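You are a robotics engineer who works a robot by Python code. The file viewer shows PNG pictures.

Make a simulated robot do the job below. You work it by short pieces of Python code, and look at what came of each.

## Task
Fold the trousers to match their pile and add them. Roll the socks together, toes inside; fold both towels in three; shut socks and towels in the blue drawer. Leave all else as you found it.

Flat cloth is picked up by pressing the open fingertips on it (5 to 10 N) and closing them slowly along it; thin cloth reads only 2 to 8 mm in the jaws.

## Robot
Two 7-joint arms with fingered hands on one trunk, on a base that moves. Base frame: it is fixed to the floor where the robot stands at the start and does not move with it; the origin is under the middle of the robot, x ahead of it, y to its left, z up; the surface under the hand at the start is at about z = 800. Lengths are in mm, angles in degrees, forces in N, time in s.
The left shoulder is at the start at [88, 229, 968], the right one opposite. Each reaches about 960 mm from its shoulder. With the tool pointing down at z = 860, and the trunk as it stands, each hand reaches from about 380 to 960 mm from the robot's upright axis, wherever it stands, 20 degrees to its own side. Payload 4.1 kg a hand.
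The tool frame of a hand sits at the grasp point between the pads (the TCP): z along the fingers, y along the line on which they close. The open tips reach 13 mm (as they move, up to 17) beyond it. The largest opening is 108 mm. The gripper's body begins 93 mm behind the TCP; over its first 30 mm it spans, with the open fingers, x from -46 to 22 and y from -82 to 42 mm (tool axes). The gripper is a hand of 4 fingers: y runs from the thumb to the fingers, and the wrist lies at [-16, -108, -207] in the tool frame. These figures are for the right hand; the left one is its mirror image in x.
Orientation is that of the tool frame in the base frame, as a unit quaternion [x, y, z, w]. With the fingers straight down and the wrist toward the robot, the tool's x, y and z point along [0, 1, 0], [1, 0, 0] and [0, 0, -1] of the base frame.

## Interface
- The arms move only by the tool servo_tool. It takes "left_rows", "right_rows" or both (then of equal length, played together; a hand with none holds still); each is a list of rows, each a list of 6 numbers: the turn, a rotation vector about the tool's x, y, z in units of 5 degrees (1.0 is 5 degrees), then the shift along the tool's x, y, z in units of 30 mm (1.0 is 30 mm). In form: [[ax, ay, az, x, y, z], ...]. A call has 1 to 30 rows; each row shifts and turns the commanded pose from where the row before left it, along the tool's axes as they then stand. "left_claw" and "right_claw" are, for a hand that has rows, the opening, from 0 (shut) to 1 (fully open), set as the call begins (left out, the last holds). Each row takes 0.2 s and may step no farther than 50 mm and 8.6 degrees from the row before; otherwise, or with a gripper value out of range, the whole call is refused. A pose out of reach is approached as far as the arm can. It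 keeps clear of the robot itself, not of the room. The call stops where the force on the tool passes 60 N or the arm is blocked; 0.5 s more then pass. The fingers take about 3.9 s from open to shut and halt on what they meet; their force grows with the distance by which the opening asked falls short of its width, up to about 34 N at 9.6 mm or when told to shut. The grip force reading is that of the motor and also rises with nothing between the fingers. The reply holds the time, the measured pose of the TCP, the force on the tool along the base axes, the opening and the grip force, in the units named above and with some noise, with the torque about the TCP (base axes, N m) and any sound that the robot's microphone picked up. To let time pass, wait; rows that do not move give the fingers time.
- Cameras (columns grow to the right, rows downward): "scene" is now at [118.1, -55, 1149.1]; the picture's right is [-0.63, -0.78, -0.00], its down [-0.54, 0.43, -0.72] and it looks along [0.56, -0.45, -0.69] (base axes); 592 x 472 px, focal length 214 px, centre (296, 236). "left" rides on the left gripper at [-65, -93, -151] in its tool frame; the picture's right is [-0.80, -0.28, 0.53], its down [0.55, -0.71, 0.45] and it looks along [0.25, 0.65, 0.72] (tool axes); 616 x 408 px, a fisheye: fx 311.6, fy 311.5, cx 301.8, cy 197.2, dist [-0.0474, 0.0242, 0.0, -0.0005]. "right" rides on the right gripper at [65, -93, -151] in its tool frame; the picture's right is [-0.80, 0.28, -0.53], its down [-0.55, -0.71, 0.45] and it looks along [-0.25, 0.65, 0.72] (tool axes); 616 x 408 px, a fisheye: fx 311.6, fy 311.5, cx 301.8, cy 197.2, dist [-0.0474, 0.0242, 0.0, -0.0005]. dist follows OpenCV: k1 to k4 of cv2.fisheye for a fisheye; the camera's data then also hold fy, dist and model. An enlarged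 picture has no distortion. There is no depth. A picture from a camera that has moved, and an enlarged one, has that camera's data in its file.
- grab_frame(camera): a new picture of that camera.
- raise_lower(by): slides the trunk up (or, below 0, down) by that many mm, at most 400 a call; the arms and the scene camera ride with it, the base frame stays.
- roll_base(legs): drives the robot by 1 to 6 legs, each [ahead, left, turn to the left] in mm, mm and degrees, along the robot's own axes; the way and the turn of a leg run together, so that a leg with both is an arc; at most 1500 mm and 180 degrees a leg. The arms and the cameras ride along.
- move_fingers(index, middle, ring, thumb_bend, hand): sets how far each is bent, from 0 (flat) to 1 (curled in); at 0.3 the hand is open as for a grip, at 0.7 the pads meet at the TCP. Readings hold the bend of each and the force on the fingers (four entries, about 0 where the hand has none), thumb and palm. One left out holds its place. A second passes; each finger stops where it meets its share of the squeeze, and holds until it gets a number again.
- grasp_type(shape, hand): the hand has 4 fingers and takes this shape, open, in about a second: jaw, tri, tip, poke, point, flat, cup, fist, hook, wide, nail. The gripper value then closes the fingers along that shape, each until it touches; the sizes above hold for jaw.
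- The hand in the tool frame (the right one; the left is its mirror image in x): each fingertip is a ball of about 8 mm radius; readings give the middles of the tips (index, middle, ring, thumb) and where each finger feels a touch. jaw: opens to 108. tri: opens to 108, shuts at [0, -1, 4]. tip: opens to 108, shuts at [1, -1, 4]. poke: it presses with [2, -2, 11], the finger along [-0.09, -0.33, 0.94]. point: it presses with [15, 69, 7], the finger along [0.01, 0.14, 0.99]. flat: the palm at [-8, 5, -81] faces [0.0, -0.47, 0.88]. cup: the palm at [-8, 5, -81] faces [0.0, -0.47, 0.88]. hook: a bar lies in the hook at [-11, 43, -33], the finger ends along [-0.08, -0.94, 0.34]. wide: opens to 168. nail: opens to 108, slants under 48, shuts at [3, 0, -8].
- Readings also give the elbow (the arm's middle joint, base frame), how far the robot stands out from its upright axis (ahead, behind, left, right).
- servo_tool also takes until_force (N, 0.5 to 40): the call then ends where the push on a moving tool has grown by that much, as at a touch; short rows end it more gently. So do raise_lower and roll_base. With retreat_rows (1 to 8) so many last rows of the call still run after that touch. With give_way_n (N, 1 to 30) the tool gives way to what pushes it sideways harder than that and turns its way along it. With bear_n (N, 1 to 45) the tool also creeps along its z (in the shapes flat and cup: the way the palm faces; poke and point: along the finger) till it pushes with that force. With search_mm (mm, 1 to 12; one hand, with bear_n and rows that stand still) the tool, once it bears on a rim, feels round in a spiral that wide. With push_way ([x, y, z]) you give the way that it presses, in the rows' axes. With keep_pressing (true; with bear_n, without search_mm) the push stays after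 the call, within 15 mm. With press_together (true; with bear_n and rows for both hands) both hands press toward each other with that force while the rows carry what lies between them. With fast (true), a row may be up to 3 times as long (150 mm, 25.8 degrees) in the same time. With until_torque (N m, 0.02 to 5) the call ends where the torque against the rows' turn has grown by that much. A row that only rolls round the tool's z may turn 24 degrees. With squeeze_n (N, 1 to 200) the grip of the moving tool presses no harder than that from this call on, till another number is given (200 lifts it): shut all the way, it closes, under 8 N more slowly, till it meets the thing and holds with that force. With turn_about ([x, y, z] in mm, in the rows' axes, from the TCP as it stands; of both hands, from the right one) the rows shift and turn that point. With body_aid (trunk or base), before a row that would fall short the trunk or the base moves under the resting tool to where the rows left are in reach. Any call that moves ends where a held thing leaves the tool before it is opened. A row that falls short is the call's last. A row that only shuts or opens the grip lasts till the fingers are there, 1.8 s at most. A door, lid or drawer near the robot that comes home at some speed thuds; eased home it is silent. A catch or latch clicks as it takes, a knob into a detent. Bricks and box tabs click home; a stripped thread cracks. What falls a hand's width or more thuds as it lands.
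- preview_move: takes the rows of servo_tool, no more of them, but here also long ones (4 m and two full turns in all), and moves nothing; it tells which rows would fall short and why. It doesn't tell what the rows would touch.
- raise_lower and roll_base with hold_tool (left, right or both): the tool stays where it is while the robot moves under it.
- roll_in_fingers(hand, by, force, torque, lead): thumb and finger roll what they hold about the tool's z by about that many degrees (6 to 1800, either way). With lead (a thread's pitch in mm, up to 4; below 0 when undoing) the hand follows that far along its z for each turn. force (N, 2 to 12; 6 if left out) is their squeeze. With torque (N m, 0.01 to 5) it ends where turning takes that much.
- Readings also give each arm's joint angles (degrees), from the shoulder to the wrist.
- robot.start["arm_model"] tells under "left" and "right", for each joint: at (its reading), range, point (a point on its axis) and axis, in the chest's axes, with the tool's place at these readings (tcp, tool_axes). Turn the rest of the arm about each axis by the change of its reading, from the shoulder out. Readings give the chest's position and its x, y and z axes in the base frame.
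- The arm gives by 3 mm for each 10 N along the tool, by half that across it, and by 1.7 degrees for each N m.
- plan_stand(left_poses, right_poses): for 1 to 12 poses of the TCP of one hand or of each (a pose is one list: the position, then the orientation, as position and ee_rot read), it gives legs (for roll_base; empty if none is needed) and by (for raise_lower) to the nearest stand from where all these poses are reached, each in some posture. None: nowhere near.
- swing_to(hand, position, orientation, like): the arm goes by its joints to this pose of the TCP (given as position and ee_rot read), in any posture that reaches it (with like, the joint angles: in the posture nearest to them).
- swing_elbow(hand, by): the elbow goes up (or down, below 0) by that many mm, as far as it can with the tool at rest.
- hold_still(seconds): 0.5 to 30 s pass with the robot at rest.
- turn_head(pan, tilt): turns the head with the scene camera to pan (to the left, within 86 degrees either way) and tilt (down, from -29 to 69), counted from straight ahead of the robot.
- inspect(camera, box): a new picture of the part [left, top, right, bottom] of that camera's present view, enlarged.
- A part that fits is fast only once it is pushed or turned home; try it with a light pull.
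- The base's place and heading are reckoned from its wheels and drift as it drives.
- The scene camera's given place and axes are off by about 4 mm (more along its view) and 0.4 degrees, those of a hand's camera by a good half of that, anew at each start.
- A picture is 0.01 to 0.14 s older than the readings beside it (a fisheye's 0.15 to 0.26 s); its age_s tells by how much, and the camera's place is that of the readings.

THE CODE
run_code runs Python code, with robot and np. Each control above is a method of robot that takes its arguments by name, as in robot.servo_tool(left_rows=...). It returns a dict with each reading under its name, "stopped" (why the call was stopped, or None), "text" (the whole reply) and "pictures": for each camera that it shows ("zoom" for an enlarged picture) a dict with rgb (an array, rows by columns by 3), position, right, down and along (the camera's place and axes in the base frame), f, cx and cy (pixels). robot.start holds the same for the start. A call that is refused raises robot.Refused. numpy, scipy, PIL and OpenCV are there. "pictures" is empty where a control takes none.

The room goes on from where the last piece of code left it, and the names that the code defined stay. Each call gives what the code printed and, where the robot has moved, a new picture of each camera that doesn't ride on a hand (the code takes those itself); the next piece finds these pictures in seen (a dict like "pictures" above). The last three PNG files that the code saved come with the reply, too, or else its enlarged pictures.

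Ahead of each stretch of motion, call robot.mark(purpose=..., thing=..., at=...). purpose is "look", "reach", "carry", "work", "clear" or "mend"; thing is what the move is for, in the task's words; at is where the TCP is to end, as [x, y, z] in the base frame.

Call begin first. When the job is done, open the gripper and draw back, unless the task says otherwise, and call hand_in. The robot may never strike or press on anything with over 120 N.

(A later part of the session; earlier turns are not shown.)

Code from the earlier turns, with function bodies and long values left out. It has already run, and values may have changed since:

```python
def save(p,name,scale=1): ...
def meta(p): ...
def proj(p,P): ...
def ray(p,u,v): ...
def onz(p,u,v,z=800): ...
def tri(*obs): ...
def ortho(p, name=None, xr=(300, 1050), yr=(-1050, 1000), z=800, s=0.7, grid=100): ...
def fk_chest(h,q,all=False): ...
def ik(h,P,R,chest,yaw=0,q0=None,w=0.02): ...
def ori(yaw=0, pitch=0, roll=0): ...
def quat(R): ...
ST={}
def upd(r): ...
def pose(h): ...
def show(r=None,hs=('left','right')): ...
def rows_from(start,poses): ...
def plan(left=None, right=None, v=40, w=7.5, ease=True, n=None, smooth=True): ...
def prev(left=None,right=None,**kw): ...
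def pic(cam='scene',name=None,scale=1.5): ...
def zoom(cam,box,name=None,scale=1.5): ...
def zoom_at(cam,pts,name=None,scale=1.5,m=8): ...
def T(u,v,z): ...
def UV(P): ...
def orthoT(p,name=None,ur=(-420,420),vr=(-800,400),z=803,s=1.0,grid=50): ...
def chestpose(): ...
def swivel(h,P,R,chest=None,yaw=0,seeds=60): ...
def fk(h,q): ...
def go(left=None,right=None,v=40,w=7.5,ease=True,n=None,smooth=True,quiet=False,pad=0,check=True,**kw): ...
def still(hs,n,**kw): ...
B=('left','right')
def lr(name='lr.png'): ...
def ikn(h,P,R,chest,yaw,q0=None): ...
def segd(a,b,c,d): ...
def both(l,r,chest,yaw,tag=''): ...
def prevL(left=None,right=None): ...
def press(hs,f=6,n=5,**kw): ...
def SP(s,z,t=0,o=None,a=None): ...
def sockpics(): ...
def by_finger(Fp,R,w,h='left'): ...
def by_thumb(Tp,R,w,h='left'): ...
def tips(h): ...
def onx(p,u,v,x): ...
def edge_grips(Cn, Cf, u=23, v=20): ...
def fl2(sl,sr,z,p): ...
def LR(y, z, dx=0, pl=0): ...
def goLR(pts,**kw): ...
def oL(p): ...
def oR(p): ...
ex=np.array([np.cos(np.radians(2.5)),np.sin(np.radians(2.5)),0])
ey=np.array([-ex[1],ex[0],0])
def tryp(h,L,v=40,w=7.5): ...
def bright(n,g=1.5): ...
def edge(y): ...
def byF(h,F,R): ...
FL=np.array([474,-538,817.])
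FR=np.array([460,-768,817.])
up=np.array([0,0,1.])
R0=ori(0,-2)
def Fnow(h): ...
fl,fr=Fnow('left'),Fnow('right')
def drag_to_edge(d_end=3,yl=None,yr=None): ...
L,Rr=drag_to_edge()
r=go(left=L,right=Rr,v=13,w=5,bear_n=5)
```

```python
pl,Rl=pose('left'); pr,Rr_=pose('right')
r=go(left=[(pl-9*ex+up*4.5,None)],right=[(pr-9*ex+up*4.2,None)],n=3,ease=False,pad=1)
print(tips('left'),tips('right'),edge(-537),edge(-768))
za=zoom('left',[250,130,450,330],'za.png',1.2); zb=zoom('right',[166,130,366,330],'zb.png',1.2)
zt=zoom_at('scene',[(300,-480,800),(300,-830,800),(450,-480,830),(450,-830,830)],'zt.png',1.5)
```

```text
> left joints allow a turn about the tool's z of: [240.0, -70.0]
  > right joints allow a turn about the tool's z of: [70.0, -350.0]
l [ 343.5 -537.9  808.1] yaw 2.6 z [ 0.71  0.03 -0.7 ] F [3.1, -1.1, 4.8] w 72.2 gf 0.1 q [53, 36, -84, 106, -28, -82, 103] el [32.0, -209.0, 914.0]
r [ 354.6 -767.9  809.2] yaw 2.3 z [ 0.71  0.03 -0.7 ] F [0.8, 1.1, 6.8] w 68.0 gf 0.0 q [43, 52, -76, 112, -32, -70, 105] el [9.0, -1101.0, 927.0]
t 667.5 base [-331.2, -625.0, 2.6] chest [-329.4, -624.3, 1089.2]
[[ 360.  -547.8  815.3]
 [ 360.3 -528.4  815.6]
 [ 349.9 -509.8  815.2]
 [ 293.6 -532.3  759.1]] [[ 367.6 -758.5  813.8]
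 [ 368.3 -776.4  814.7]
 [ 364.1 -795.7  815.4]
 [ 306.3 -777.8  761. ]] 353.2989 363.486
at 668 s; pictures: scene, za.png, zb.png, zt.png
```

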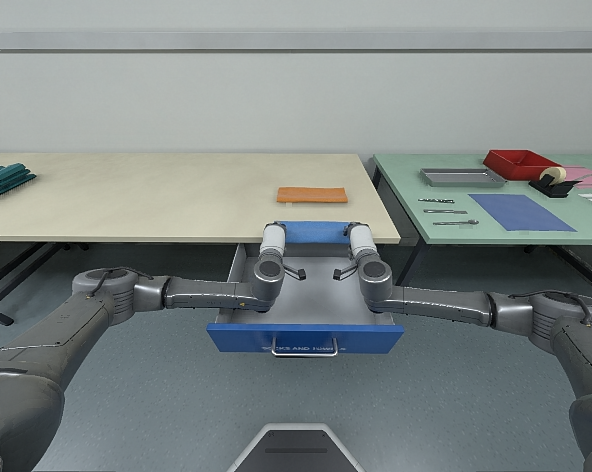

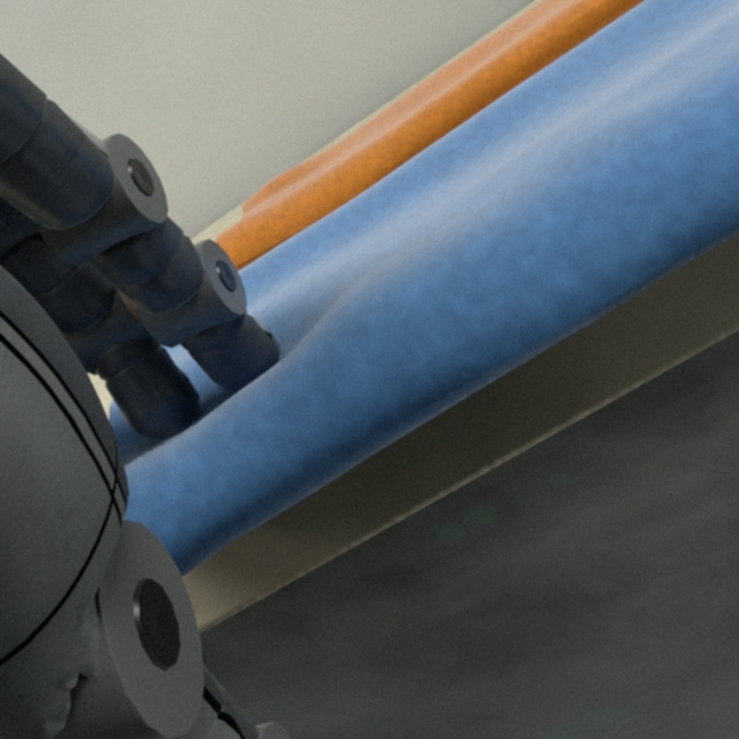

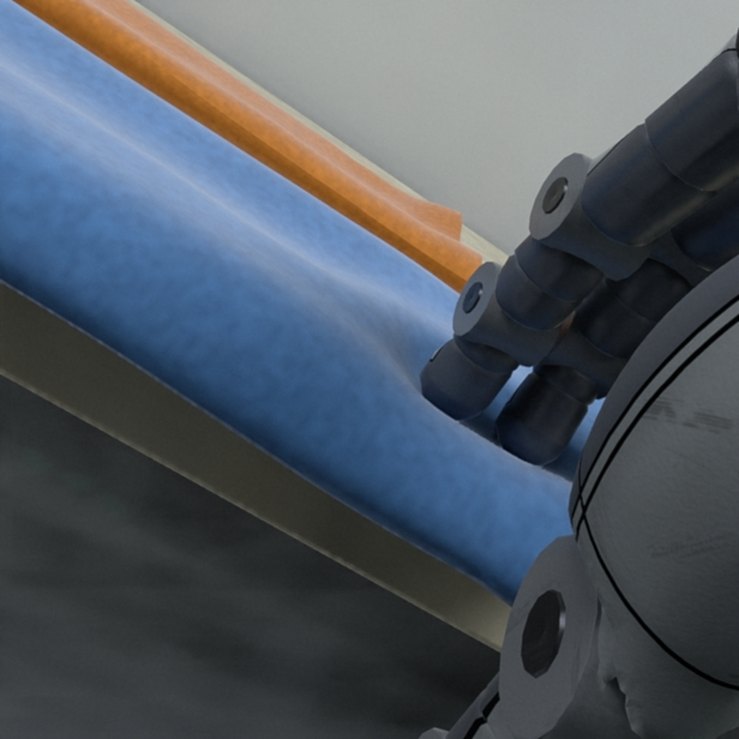

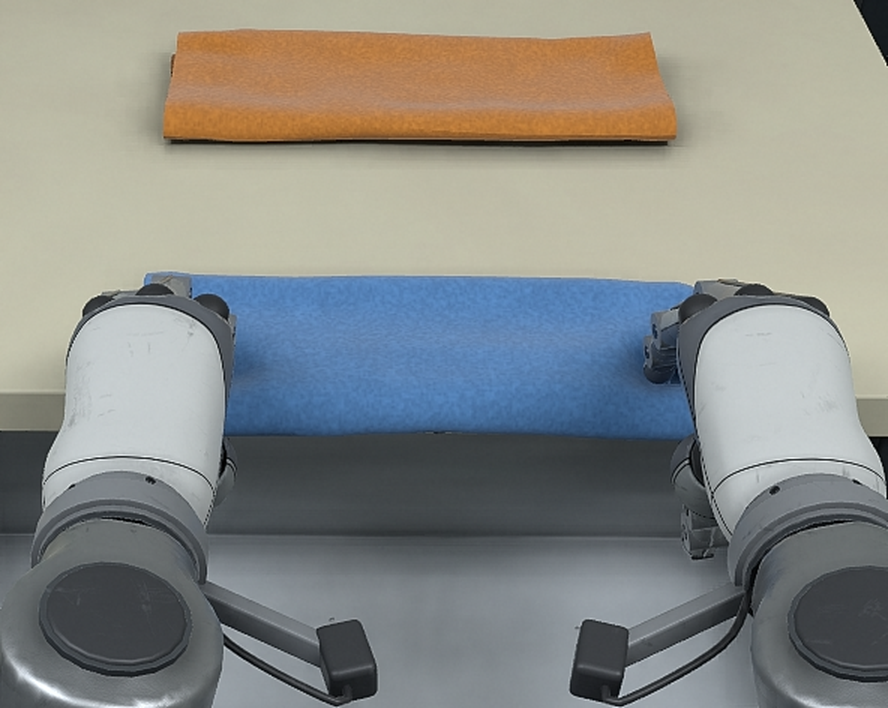

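```python
for h in B:
    r=robot.move_fingers(hand=h,thumb_bend=0.7); upd(r)
r=still(B,4)
print(tips('left'),tips('right'))
r=still(B,3,left_claw=0,right_claw=0,squeeze_n=18)
print(tips('left'),tips('right'))
za=zoom('left',[250,150,450,350],'za.png',1.2); zb=zoom('right',[166,150,366,350],'zb.png',1.2)
```

```text
> left joints allow a turn about the tool's z of: [240.0, -70.0]
  > right joints allow a turn about the tool's z of: [70.0, -350.0]
l [ 343.3 -537.8  807.9] yaw 2.6 z [ 0.71  0.03 -0.7 ] F [2.5, -1.0, 4.8] w 14.4 gf 0.1 q [53, 36, -84, 106, -28, -82, 103] el [32.0, -209.0, 913.0]
r [ 354.1 -768.   809. ] yaw 2.3 z [ 0.71  0.03 -0.7 ] F [-0.2, 1.0, 5.9] w 13.4 gf 0.1 q [43, 52, -76, 112, -32, -70, 105] el [9.0, -1101.0, 927.0]
t 671.0 base [-331.2, -625.0, 2.6] chest [-329.4, -624.3, 1089.2]
    left finger forces [0.1, 0.0, 0.0, 0.1, 0.1, 0.1] tips [[-9.5, 17.4, 7.2], [8.7, 17.4, 6.9], [27.8, 10.4, 0.4], [-1.5, -10.7, 3.4]]
    right finger forces [0.0, 0.0, 0.0, 0.0, 0.1, 0.1] tips [[8.9, 12.6, 6.3], [-9.1, 13.3, 5.7], [-28.2, 10.2, 1.7], [0.0, -13.4, 3.9]]
[[ 361.1 -546.5  815.2]
 [ 360.1 -528.3  815.4]
 [ 349.7 -509.7  815. ]
 [ 338.2 -539.5  797.9]] [[ 367.1 -758.6  813.5]
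 [ 367.8 -776.5  814.5]
 [ 363.6 -795.8  815.2]
 [ 347.5 -768.3  796.7]]
  > left joints allow a turn about the tool's z of: [240.0, -70.0]
  > right joints allow a turn about the tool's z of: [70.0, -350.0]
l [ 343.1 -537.2  809.7] yaw 2.7 z [ 0.71  0.03 -0.7 ] F [1.9, 1.0, 8.6] w 0.2 gf 18.1 q [53, 36, -84, 106, -28, -82, 103] el [32.0, -209.0, 914.0]
r [ 354.  -767.8  810. ] yaw 2.3 z [ 0.71  0.03 -0.7 ] F [-0.2, 0.9, 8.2] w 1.6 gf 18.0 q [43, 52, -76, 112, -32, -70, 105] el [9.0, -1101.1, 928.0]
t 672.5 base [-331.2, -625.0, 2.6] chest [-330.0, -624.1, 1089.3]
    left finger forces [0.0, 0.0, 0.1, 0.0, 0.1, 0.0] tips [[-10.7, 13.4, 6.8], [7.9, 15.2, 4.6], [26.8, 5.4, -0.4], [-1.9, -6.2, 3.0]]
    right finger forces [0.0, 0.0, 0.0, 0.0, 0.0, 0.0] tips [[9.0, 12.4, 5.2], [-10.0, 14.2, 5.4], [-28.6, 5.6, 1.4], [1.5, -9.1, 2.6]]
[[ 357.8 -547.2  814.4]
 [ 356.7 -528.6  817.3]
 [ 345.3 -510.3  813.8]
 [ 341.  -539.2  803.2]] [[ 366.  -758.3  815.1]
 [ 368.2 -777.2  816.4]
 [ 360.1 -796.2  813.1]
 [ 349.4 -766.5  801.7]]
at 673 s; pictures: scene, za.png, zb.png
```

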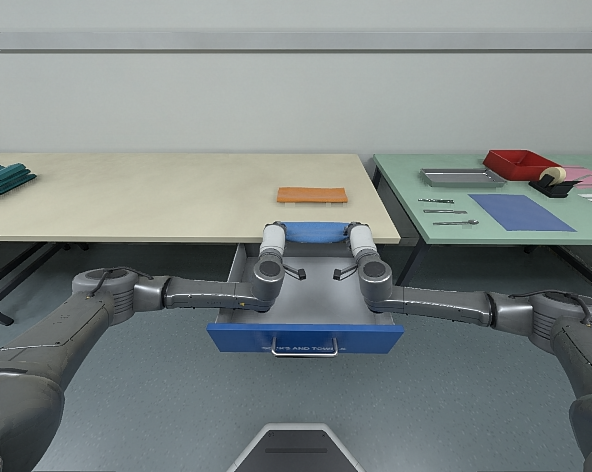

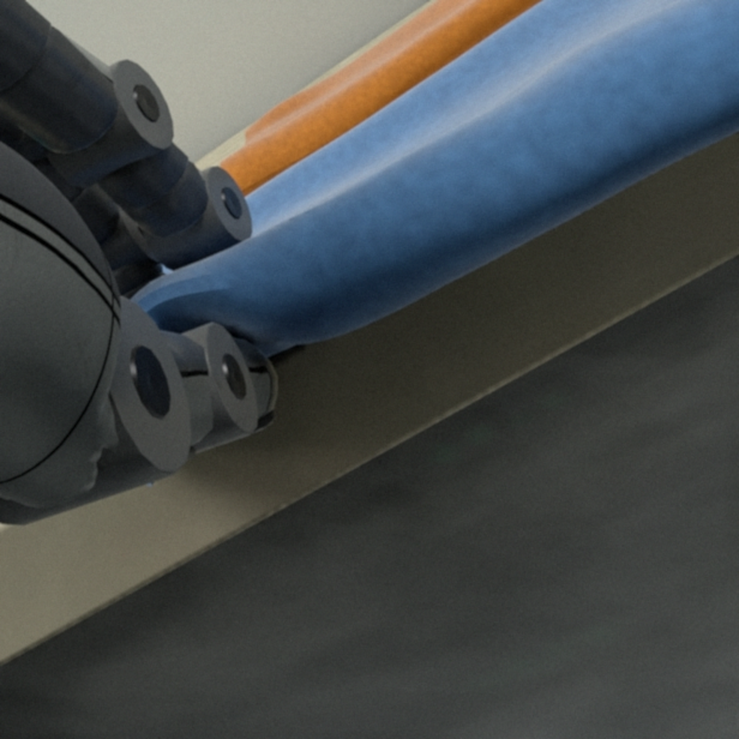

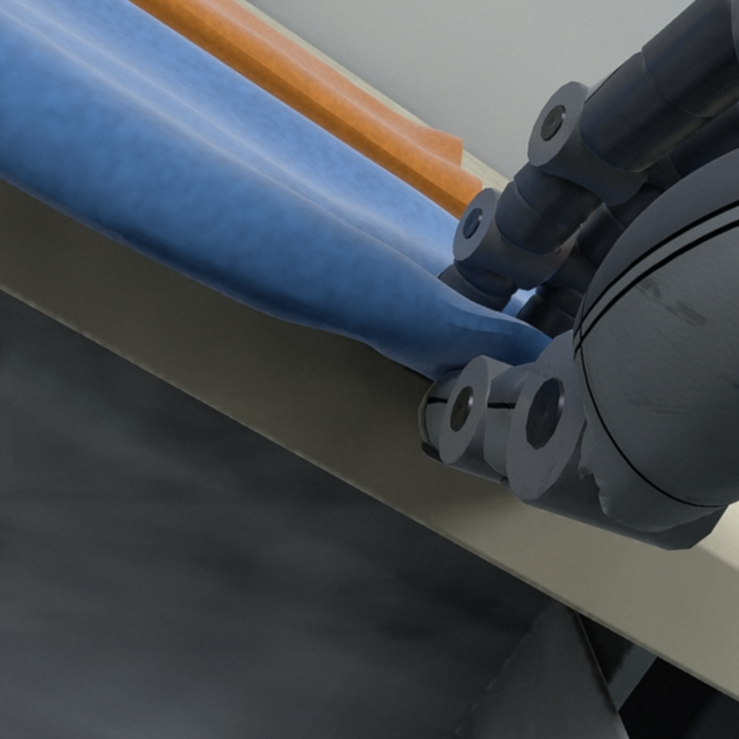

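```python
pl,pr=pose('left')[0],pose('right')[0]; HD=np.linalg.norm(pl-pr)/2; print(HD,(pl+pr)/2)
def pair(pts,**kw):
    L=[];Rr=[]
    for x,y,z,p in pts:
        M=np.array([x,y,z],float); Rk=ori(2.5,p)
        L.append((M+HD*ey,Rk)); Rr.append((M-HD*ey,Rk))
    return go(left=L,right=Rr,**kw)
robot.mark(purpose='carry',thing='blue towel',at=[265,-663,648])
r=pair([(342,-653,830,43),(325,-654,868,28),(270,-660,868,0),(215,-665,800,-24),(200,-666,735,-30)],v=28,w=7,pad=1)
za=zoom('left',[200,100,616,408],'za.png',1.4); zb=zoom('right',[0,100,416,408],'zb.png',1.4)
zt=zoom_at('scene',[(120,-480,630),(120,-850,630),(330,-480,760),(330,-850,760)],'zt.png',1.5)
```

```text
115.42883088726138 [ 348.55 -652.5   809.85]
  > left joints allow a turn about the tool's z of: [160.0, -140.0]
  > right joints allow a turn about the tool's z of: [150.0, -220.0]
l [ 193.8 -550.1  730.7] yaw 2.3 z [-0.51 -0.02 -0.86] F [-4.9, -1.1, -0.8] w 0.0 gf 18.0 q [56, 34, -64, 113, 59, -96, 82] el [52.0, -226.0, 933.0]
r [ 204.3 -781.7  730.7] yaw 2.5 z [-0.5  -0.02 -0.86] F [0.0, 1.7, 0.4] w 0.0 gf 17.8 q [57, 57, -71, 121, 64, -81, 77] el [52.0, -1099.0, 1010.0]
t 676.2 base [-331.2, -625.0, 2.6] chest [-327.6, -624.5, 1089.5]
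at 676 s; pictures: scene, za.png, zb.png, zt.png
```

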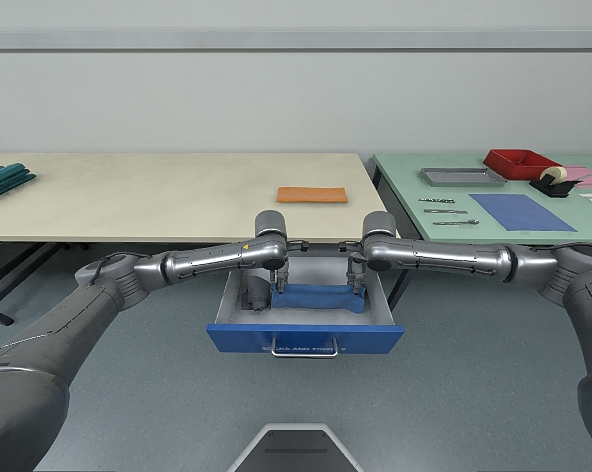

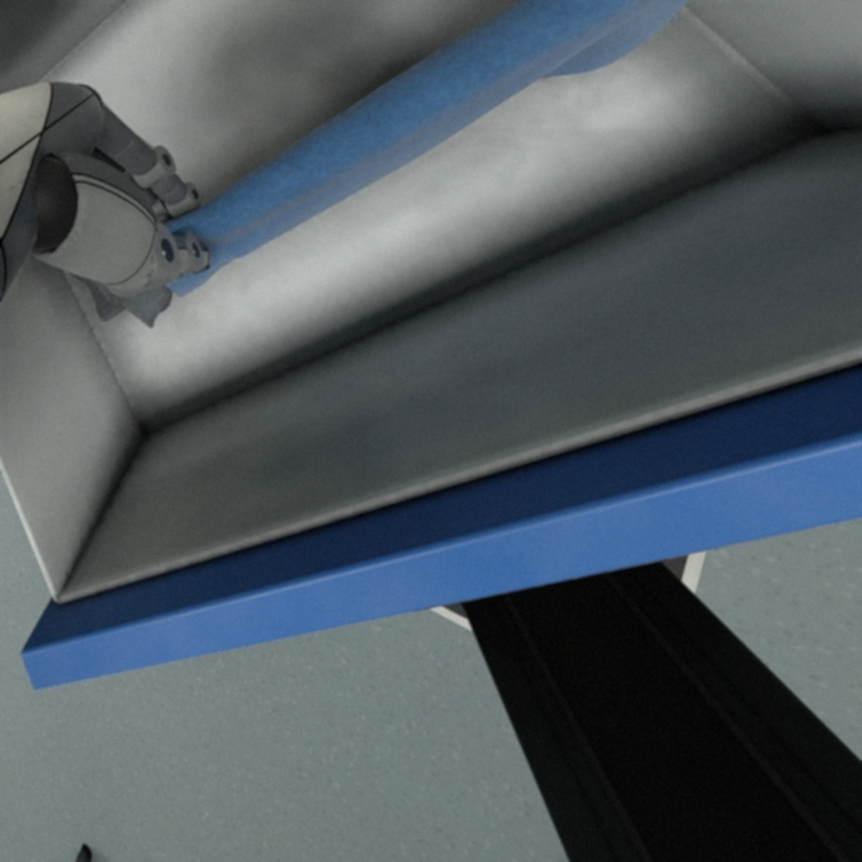

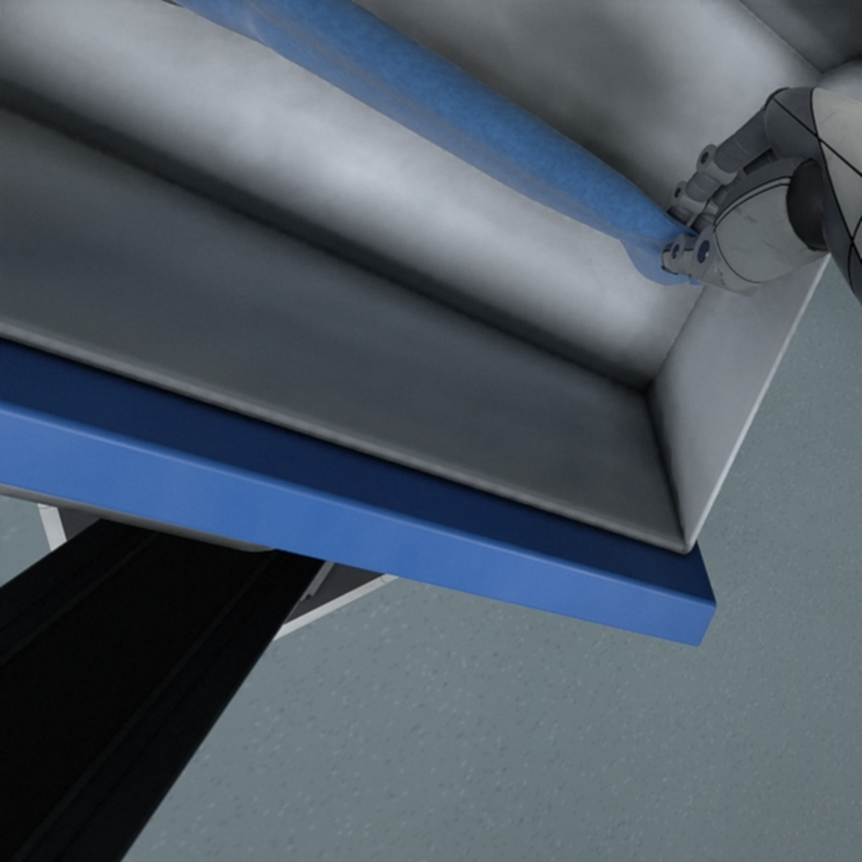

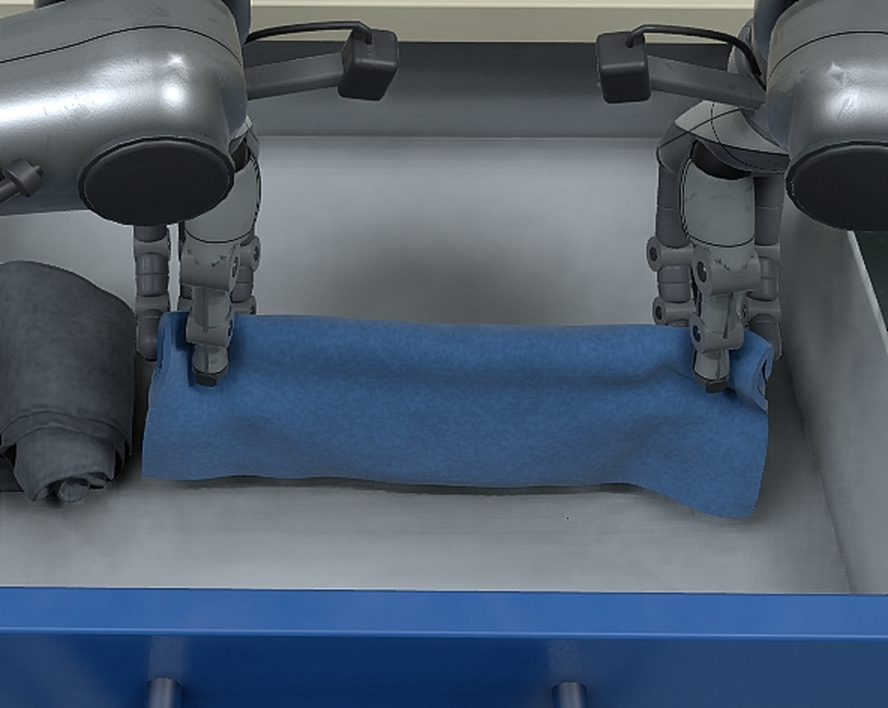

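```python
robot.mark(purpose='carry',thing='blue towel',at=[302,-662,648])
r=pair([(218,-665,705,-28),(248,-664,684,-20),(282,-663,662,-9),(300,-662,651,-3)],v=14,w=5,pad=1)
print(tips('left'),tips('right'))
zt=zoom_at('scene',[(170,-480,630),(170,-850,630),(350,-480,720),(350,-850,720)],'zt.png',1.6)
a,b=lr()
```

```text
> left joints allow a turn about the tool's z of: [70.0, -110.0]
  > right joints allow a turn about the tool's z of: [70.0, -50.0]
l [ 295.3 -547.3  651.5] yaw 2.4 z [-0.05 -0.   -1.  ] F [-3.0, -0.2, 0.4] w 0.0 gf 18.1 q [50, 31, -75, 100, 22, -77, 84] el [30.0, -237.0, 889.0]
r [ 304.5 -777.3  651.8] yaw 2.4 z [-0.06 -0.   -1.  ] F [-2.0, 1.6, 2.0] w 0.0 gf 17.9 q [48, 50, -77, 108, 24, -66, 83] el [34.0, -1082.0, 940.0]
t 679.4 base [-331.2, -625.0, 2.6] chest [-328.2, -624.4, 1089.3]
[[ 306.8 -557.1  645. ]
 [ 307.5 -538.6  646.6]
 [ 295.7 -520.8  652.3]
 [ 288.4 -548.4  648.5]] [[ 313.6 -769.1  646.2]
 [ 316.2 -785.7  646.6]
 [ 306.4 -804.6  652.6]
 [ 293.9 -776.1  648.3]]
at 679 s; pictures: scene, zt.png, lr.png
```

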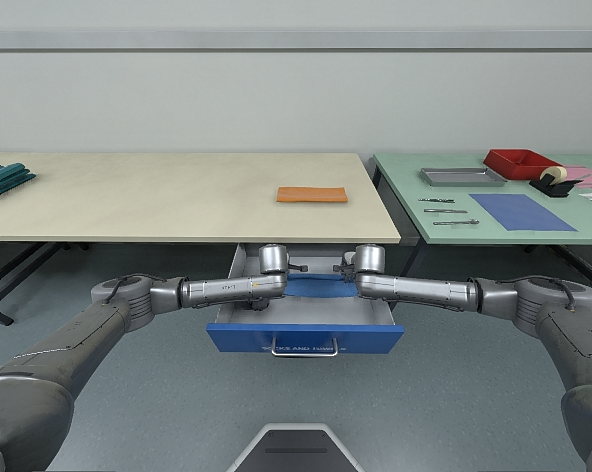

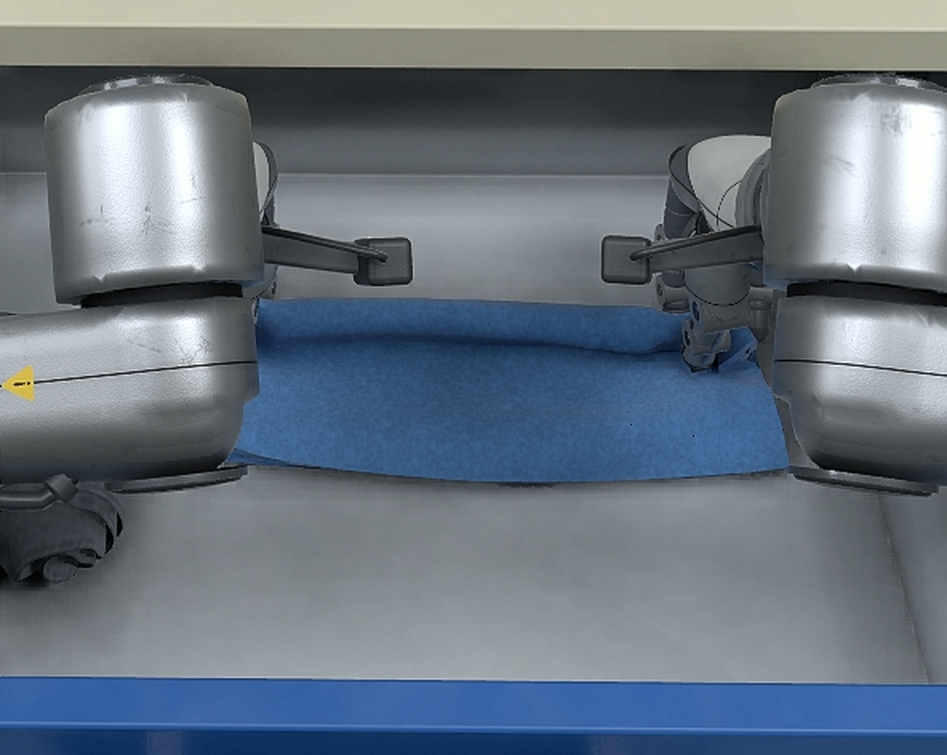

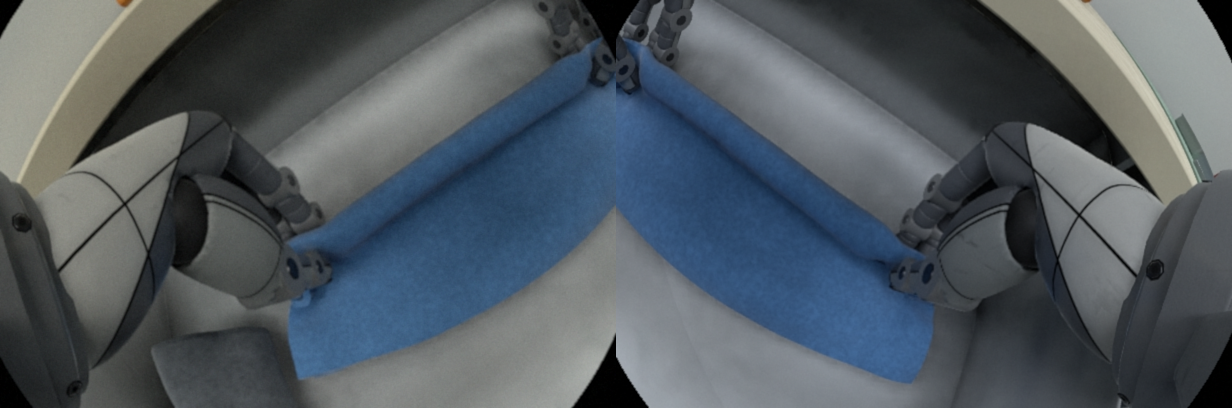

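```python
robot.mark(purpose='clear',thing='blue towel',at=[270,-662,760])
r=pair([(300,-662,647.5,-3)],n=1,pad=1,quiet=True)
for h in B:
    r=robot.move_fingers(hand=h,index=0.36,middle=0.36,ring=0.36); upd(r)
r=still(B,3)
print(tips('left'),tips('right'))
zt=zoom_at('scene',[(170,-480,630),(170,-850,630),(350,-480,720),(350,-850,720)],'zt.png',1.6)
a,b=lr()
```

```text
> left joints allow a turn about the tool's z of: [70.0, -110.0]
  > right joints allow a turn about the tool's z of: [70.0, -50.0]
l [ 295.  -546.7  647.3] yaw 2.4 z [-0.05 -0.   -1.  ] F [-1.8, 0.5, -1.6] w 21.4 gf 0.1 q [50, 31, -75, 100, 21, -76, 84] el [29.0, -237.0, 887.0]
r [ 305.4 -777.6  646.7] yaw 2.3 z [-0.05  0.   -1.  ] F [-0.4, 1.1, -1.2] w 23.0 gf 0.0 q [48, 50, -77, 107, 23, -65, 84] el [33.0, -1082.0, 936.0]
t 683.8 base [-331.2, -625.0, 2.6] chest [-327.6, -624.4, 1089.3]
    left finger forces [0.0, 0.0, 0.0, 0.0, 0.0, 0.0] tips [[-9.4, 52.8, 3.9], [9.7, 54.0, 3.8], [27.5, 53.8, 0.2], [-6.4, 18.5, -8.1]]
    right finger forces [0.0, 0.1, 0.2, 0.0, 0.1, 0.1] tips [[7.4, 53.8, 3.3], [-10.3, 53.0, 3.9], [-26.7, 52.1, 0.1], [5.6, 16.7, -7.9]]
[[ 347.9 -553.9  640.9]
 [ 348.3 -534.7  640.9]
 [ 347.5 -516.9  644.5]
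 [ 314.1 -552.3  654.5]] [[ 358.6 -768.1  640.8]
 [ 358.5 -785.8  640.2]
 [ 358.4 -802.2  644. ]
 [ 322.2 -771.3  653.8]]
at 684 s; pictures: scene, zt.png, lr.png
```

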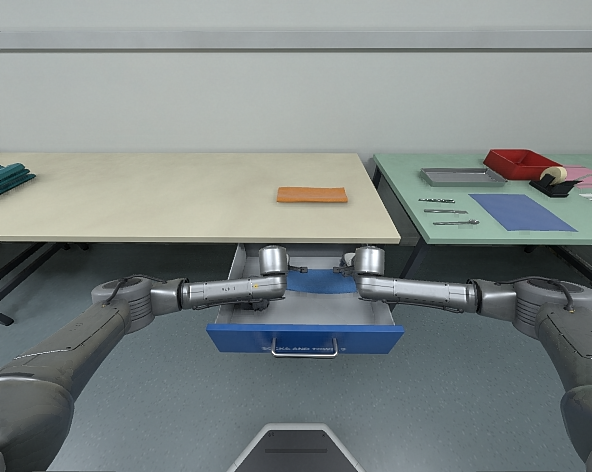

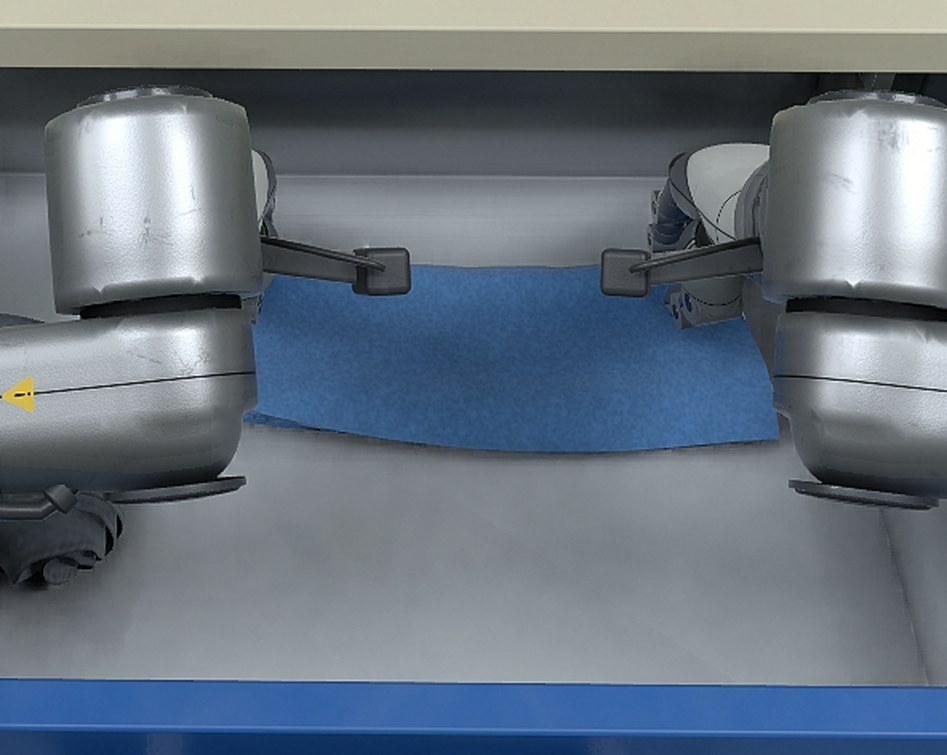

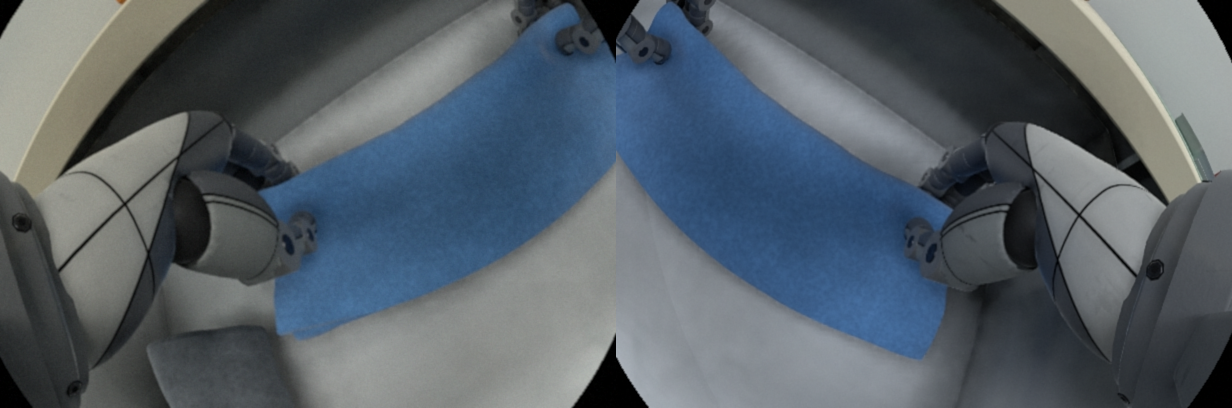

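```python
for h in B:
    r=robot.move_fingers(hand=h,index=0.22,middle=0.22,ring=0.22,thumb_bend=0.68); upd(r)
print(tips('left'),tips('right'))
za=zoom('left',[200,100,450,350],'za.png',1.2); zb=zoom('right',[166,100,416,350],'zb.png',1.2)
bright('za.png',1.3); bright('zb.png',1.3)
zt=zoom_at('scene',[(170,-480,630),(170,-850,630),(350,-480,720),(350,-850,720)],'zt.png',1.6)
```

```text
[[ 367.9 -553.5  645. ]
 [ 370.7 -533.1  641.7]
 [ 368.1 -513.8  647.3]
 [ 287.  -548.   646.7]] [[ 378.2 -764.7  644.8]
 [ 382.8 -784.4  642. ]
 [ 381.2 -803.6  648. ]
 [ 298.1 -775.6  646.6]]
at 686 s; pictures: scene, za.png, zb.png, zt.png
```

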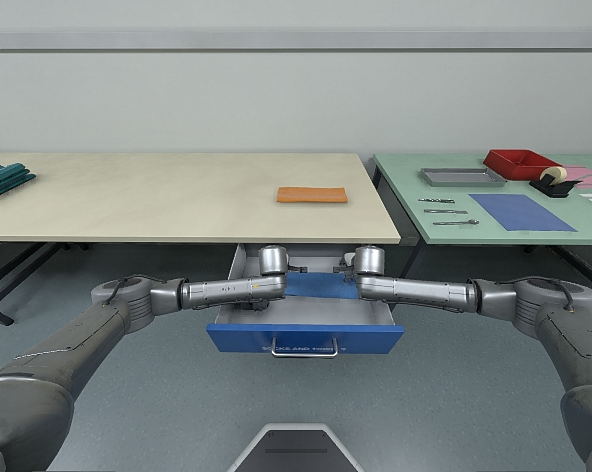

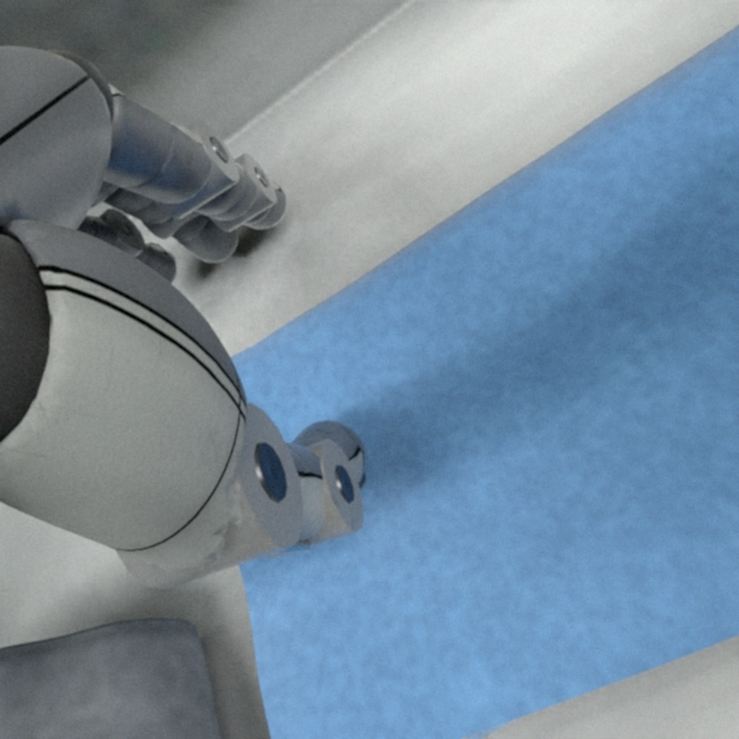

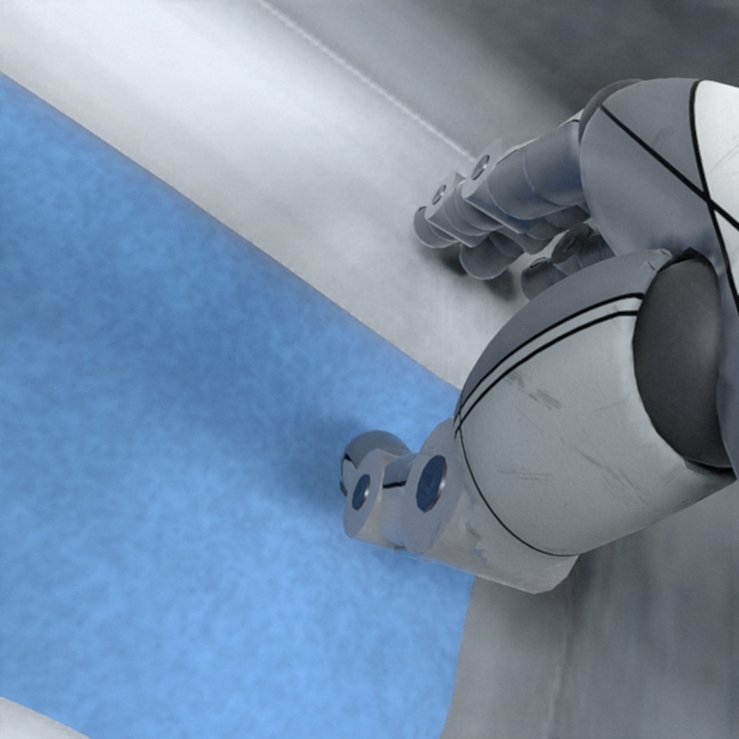

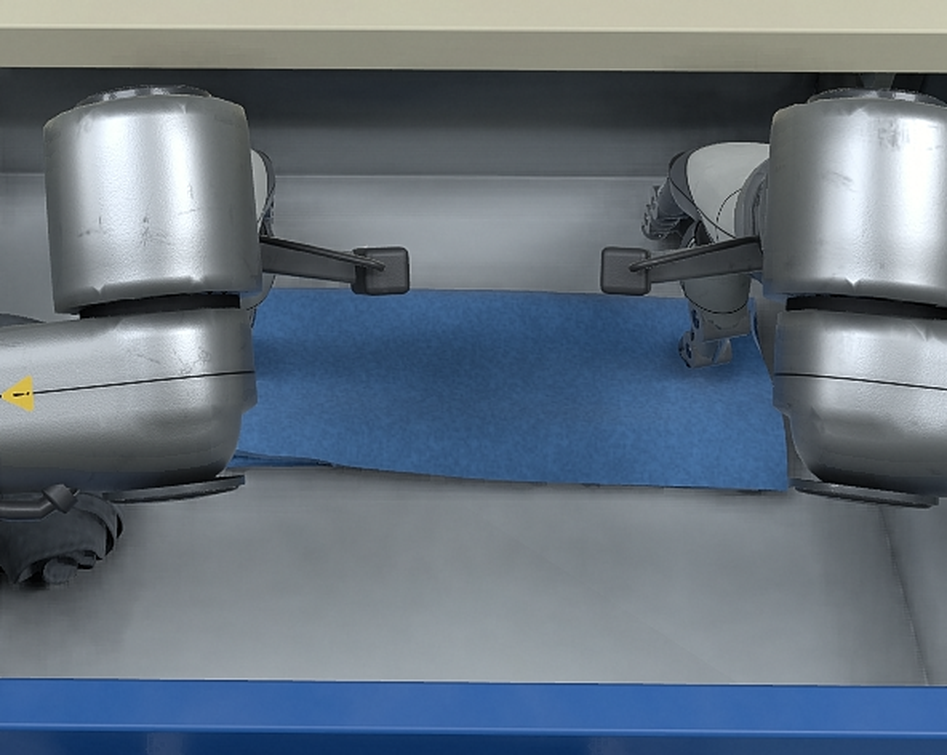

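```python
print([onz(zt,u/1.6,v/1.6,636).round(0) for u,v in [(240,463),(500,480),(785,489),(300,290),(580,294)]])
r=pair([(300,-662,682,-3),(262,-663,712,-1),(245,-660,780,3),(255,-652,850,6),(330,-646,890,4)],v=35,pad=0)
for h in B:
    r=robot.move_fingers(hand=h,index=0.69,middle=0.69,ring=0.69,thumb_bend=0.22); upd(r)
zt=zoom_at('scene',[(120,-380,630),(120,-860,630),(400,-380,700),(400,-860,700)],'zt.png',1.7)
za=zoom_at('left',[(540,-470,800),(550,-820,800),(700,-470,810),(700,-820,810)],'za.png',1.4)
zb=zoom_at('right',[(540,-470,800),(550,-820,800),(700,-470,810),(700,-820,810)],'zb.png',1.4)
```

```text
[array([ 228., -555.,  636.]), array([ 225., -678.,  636.]), array([ 228., -811.,  636.]), array([ 332., -577.,  636.]), array([ 337., -723.,  636.])]
  > left joints allow a turn about the tool's z of: [240.0, -90.0]
  > right joints allow a turn about the tool's z of: [90.0, -240.0]
l [ 325.6 -531.3  889.8] yaw 2.7 z [ 0.07  0.01 -1.  ] F [-1.5, 1.1, -2.7] w 66.4 gf 0.0 q [65, 39, -60, 116, 37, -94, 80] el [75.0, -215.0, 1001.0]
r [ 334.8 -760.1  889. ] yaw 2.7 z [ 0.07  0.   -1.  ] F [-0.6, -0.6, -0.5] w 67.4 gf 0.0 q [66, 58, -66, 122, 42, -81, 80] el [69.0, -1092.0, 1058.0]
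t 689.1 base [-331.2, -625.0, 2.6] chest [-327.2, -624.5, 1088.6]
at 692 s; pictures: scene, zt.png, za.png, zb.png
```

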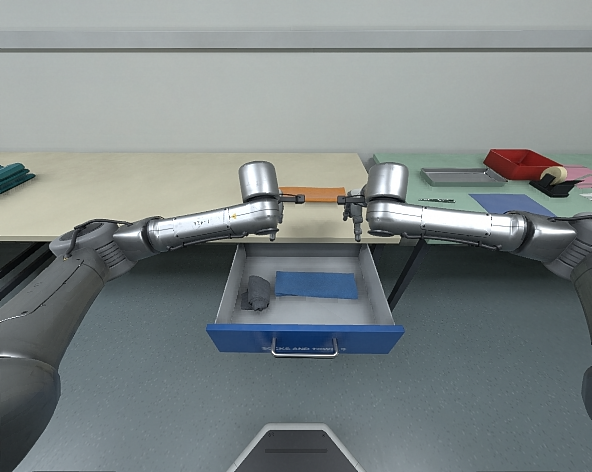

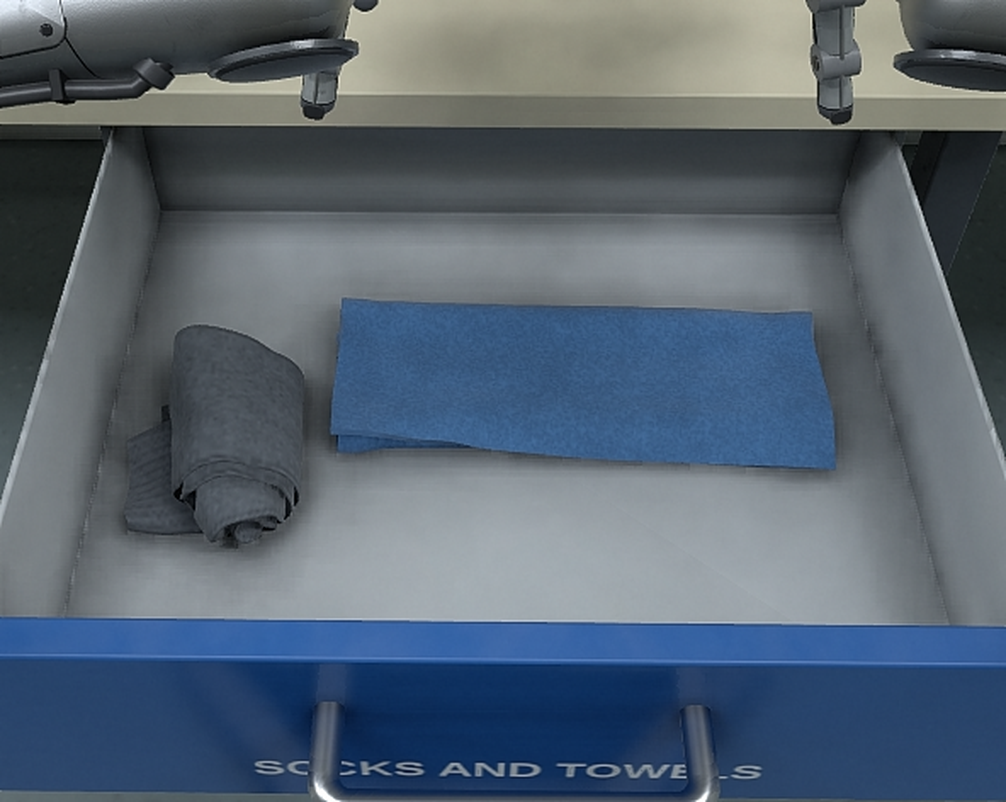

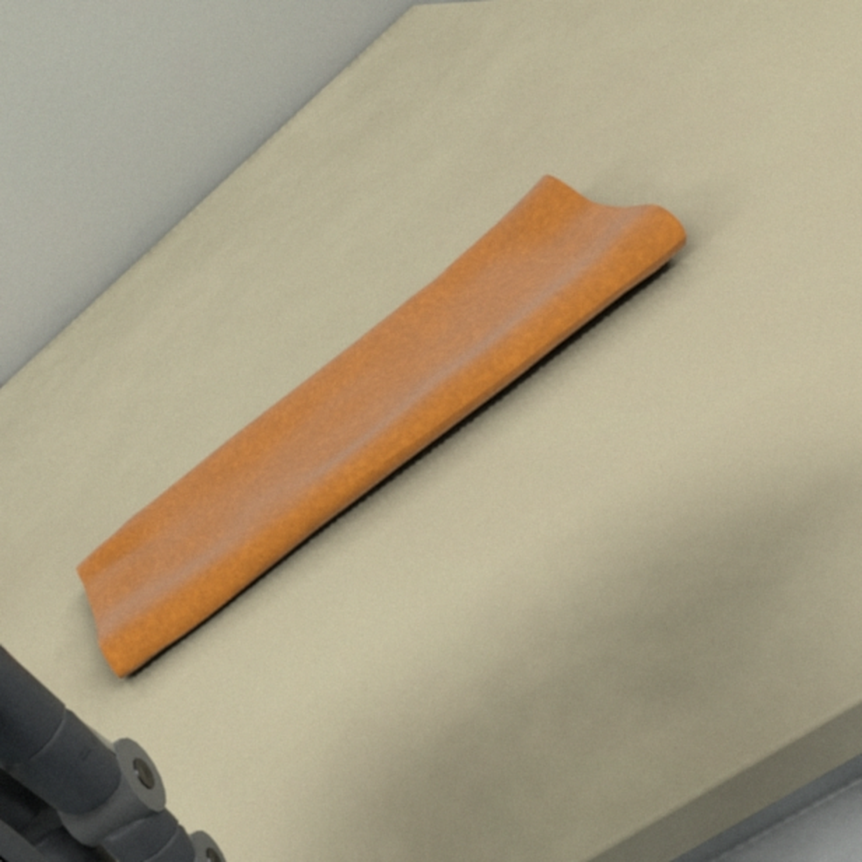

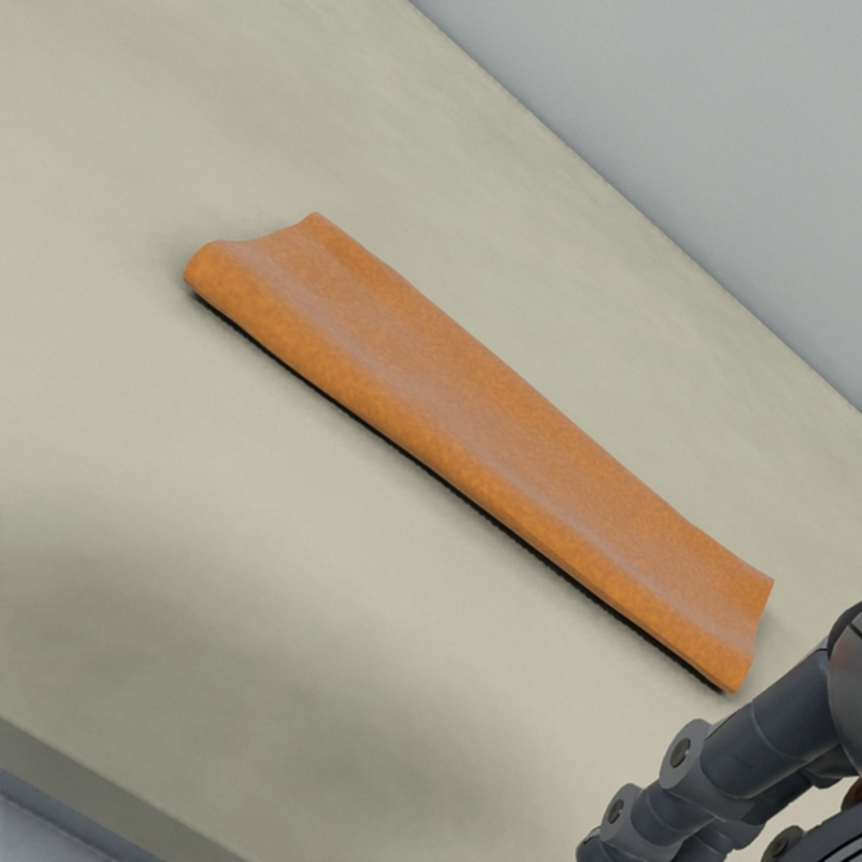

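```python
print('nose R',tri((za,686/1.4,241/1.4),(zb,735/1.4,692/1.4)),'nose L',tri((za,120/1.4,677/1.4),(zb,184/1.4,277/1.4)))
print('far R',tri((za,548/1.4,176/1.4),(zb,773/1.4,581/1.4)),'far L',tri((za,77/1.4,570/1.4),(zb,317/1.4,212/1.4)))
print(ST['left_fingertips'],ST['right_fingertips'])
for p in (-2,4):
    Rk=ori(2.5,p)
    print(p,prevL(left=[(byF('left',(622,-528,817),Rk),Rk)],right=[(byF('right',(630,-758,817),Rk),Rk)])[:400])
    print(ik('left',byF('left',(622,-528,817),Rk),Rk,np.array(ST['chest position']),2.6,np.array(ST['left_joint angles'])),ik('right',byF('right',(630,-758,817),Rk),Rk,np.array(ST['chest position']),2.6,np.array(ST['right_joint angles'])))
```

```text
nose R (array([ 554.85529424, -788.2422584 ,  823.67550294]), [2.1517549636399873, 2.1517549636400735]) nose L (array([ 555.04698254, -503.22339456,  813.34781056]), [2.2248912546778925, 2.224891254677916])
far R (array([ 630.36437903, -779.06776193,  842.72363646]), [2.9676516570440623, 2.967651657044054]) far L (array([ 646.78329664, -501.80550085,  826.41519336]), [2.2495672142604324, 2.2495672142602903])
[[-9.1, 9.2, 4.9], [9.9, 8.7, 3.5], [27.5, 9.3, 1.2], [7.8, -67.5, 0.5]] [[12.1, 27.6, 9.2], [-7.9, 39.9, 8.5], [-29.1, 34.7, 2.6], [-8.3, -68.6, -0.4]]
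-2 left hand would fall short: row 1 (row 1: the arm is stretched; short by 48.0 mm and 1.0 degrees; no clear posture reaches the last pose from here; it does with the base 200.0 mm ahead and 0.0 to the left; with body_aid the robot looks for a place from which the rows are in reach)
right hand would fall short: row 1 (row 1: the arm is stretched; short by 4.0 mm and 0.0 degrees; the last pose is in 
(array([  88.,    8., -100.,   21.,   89.,  -43.,   40.]), 40.0, array([ 127., -450., 1066.])) (array([ 85.,  18., -87.,  22.,  86., -48.,  26.]), 2.6, array([ 153., -817., 1069.]))
4 left hand would fall short: row 1 (row 1: the arm is stretched; short by 32.0 mm and 0.0 degrees; no clear posture reaches the last pose from here; it does with the base 100.0 mm ahead and 0.0 to the left; with body_aid the robot looks for a place from which the rows are in reach)
(array([  88.,    7., -105.,   21.,   89.,  -38.,   45.]), 23.8, array([ 126., -452., 1060.])) (array([ 77.,  26., -71.,  43.,  57., -49.,  42.]), 0.0, array([ 149., -889., 1041.]))
at 692 s; pictures: scene
```

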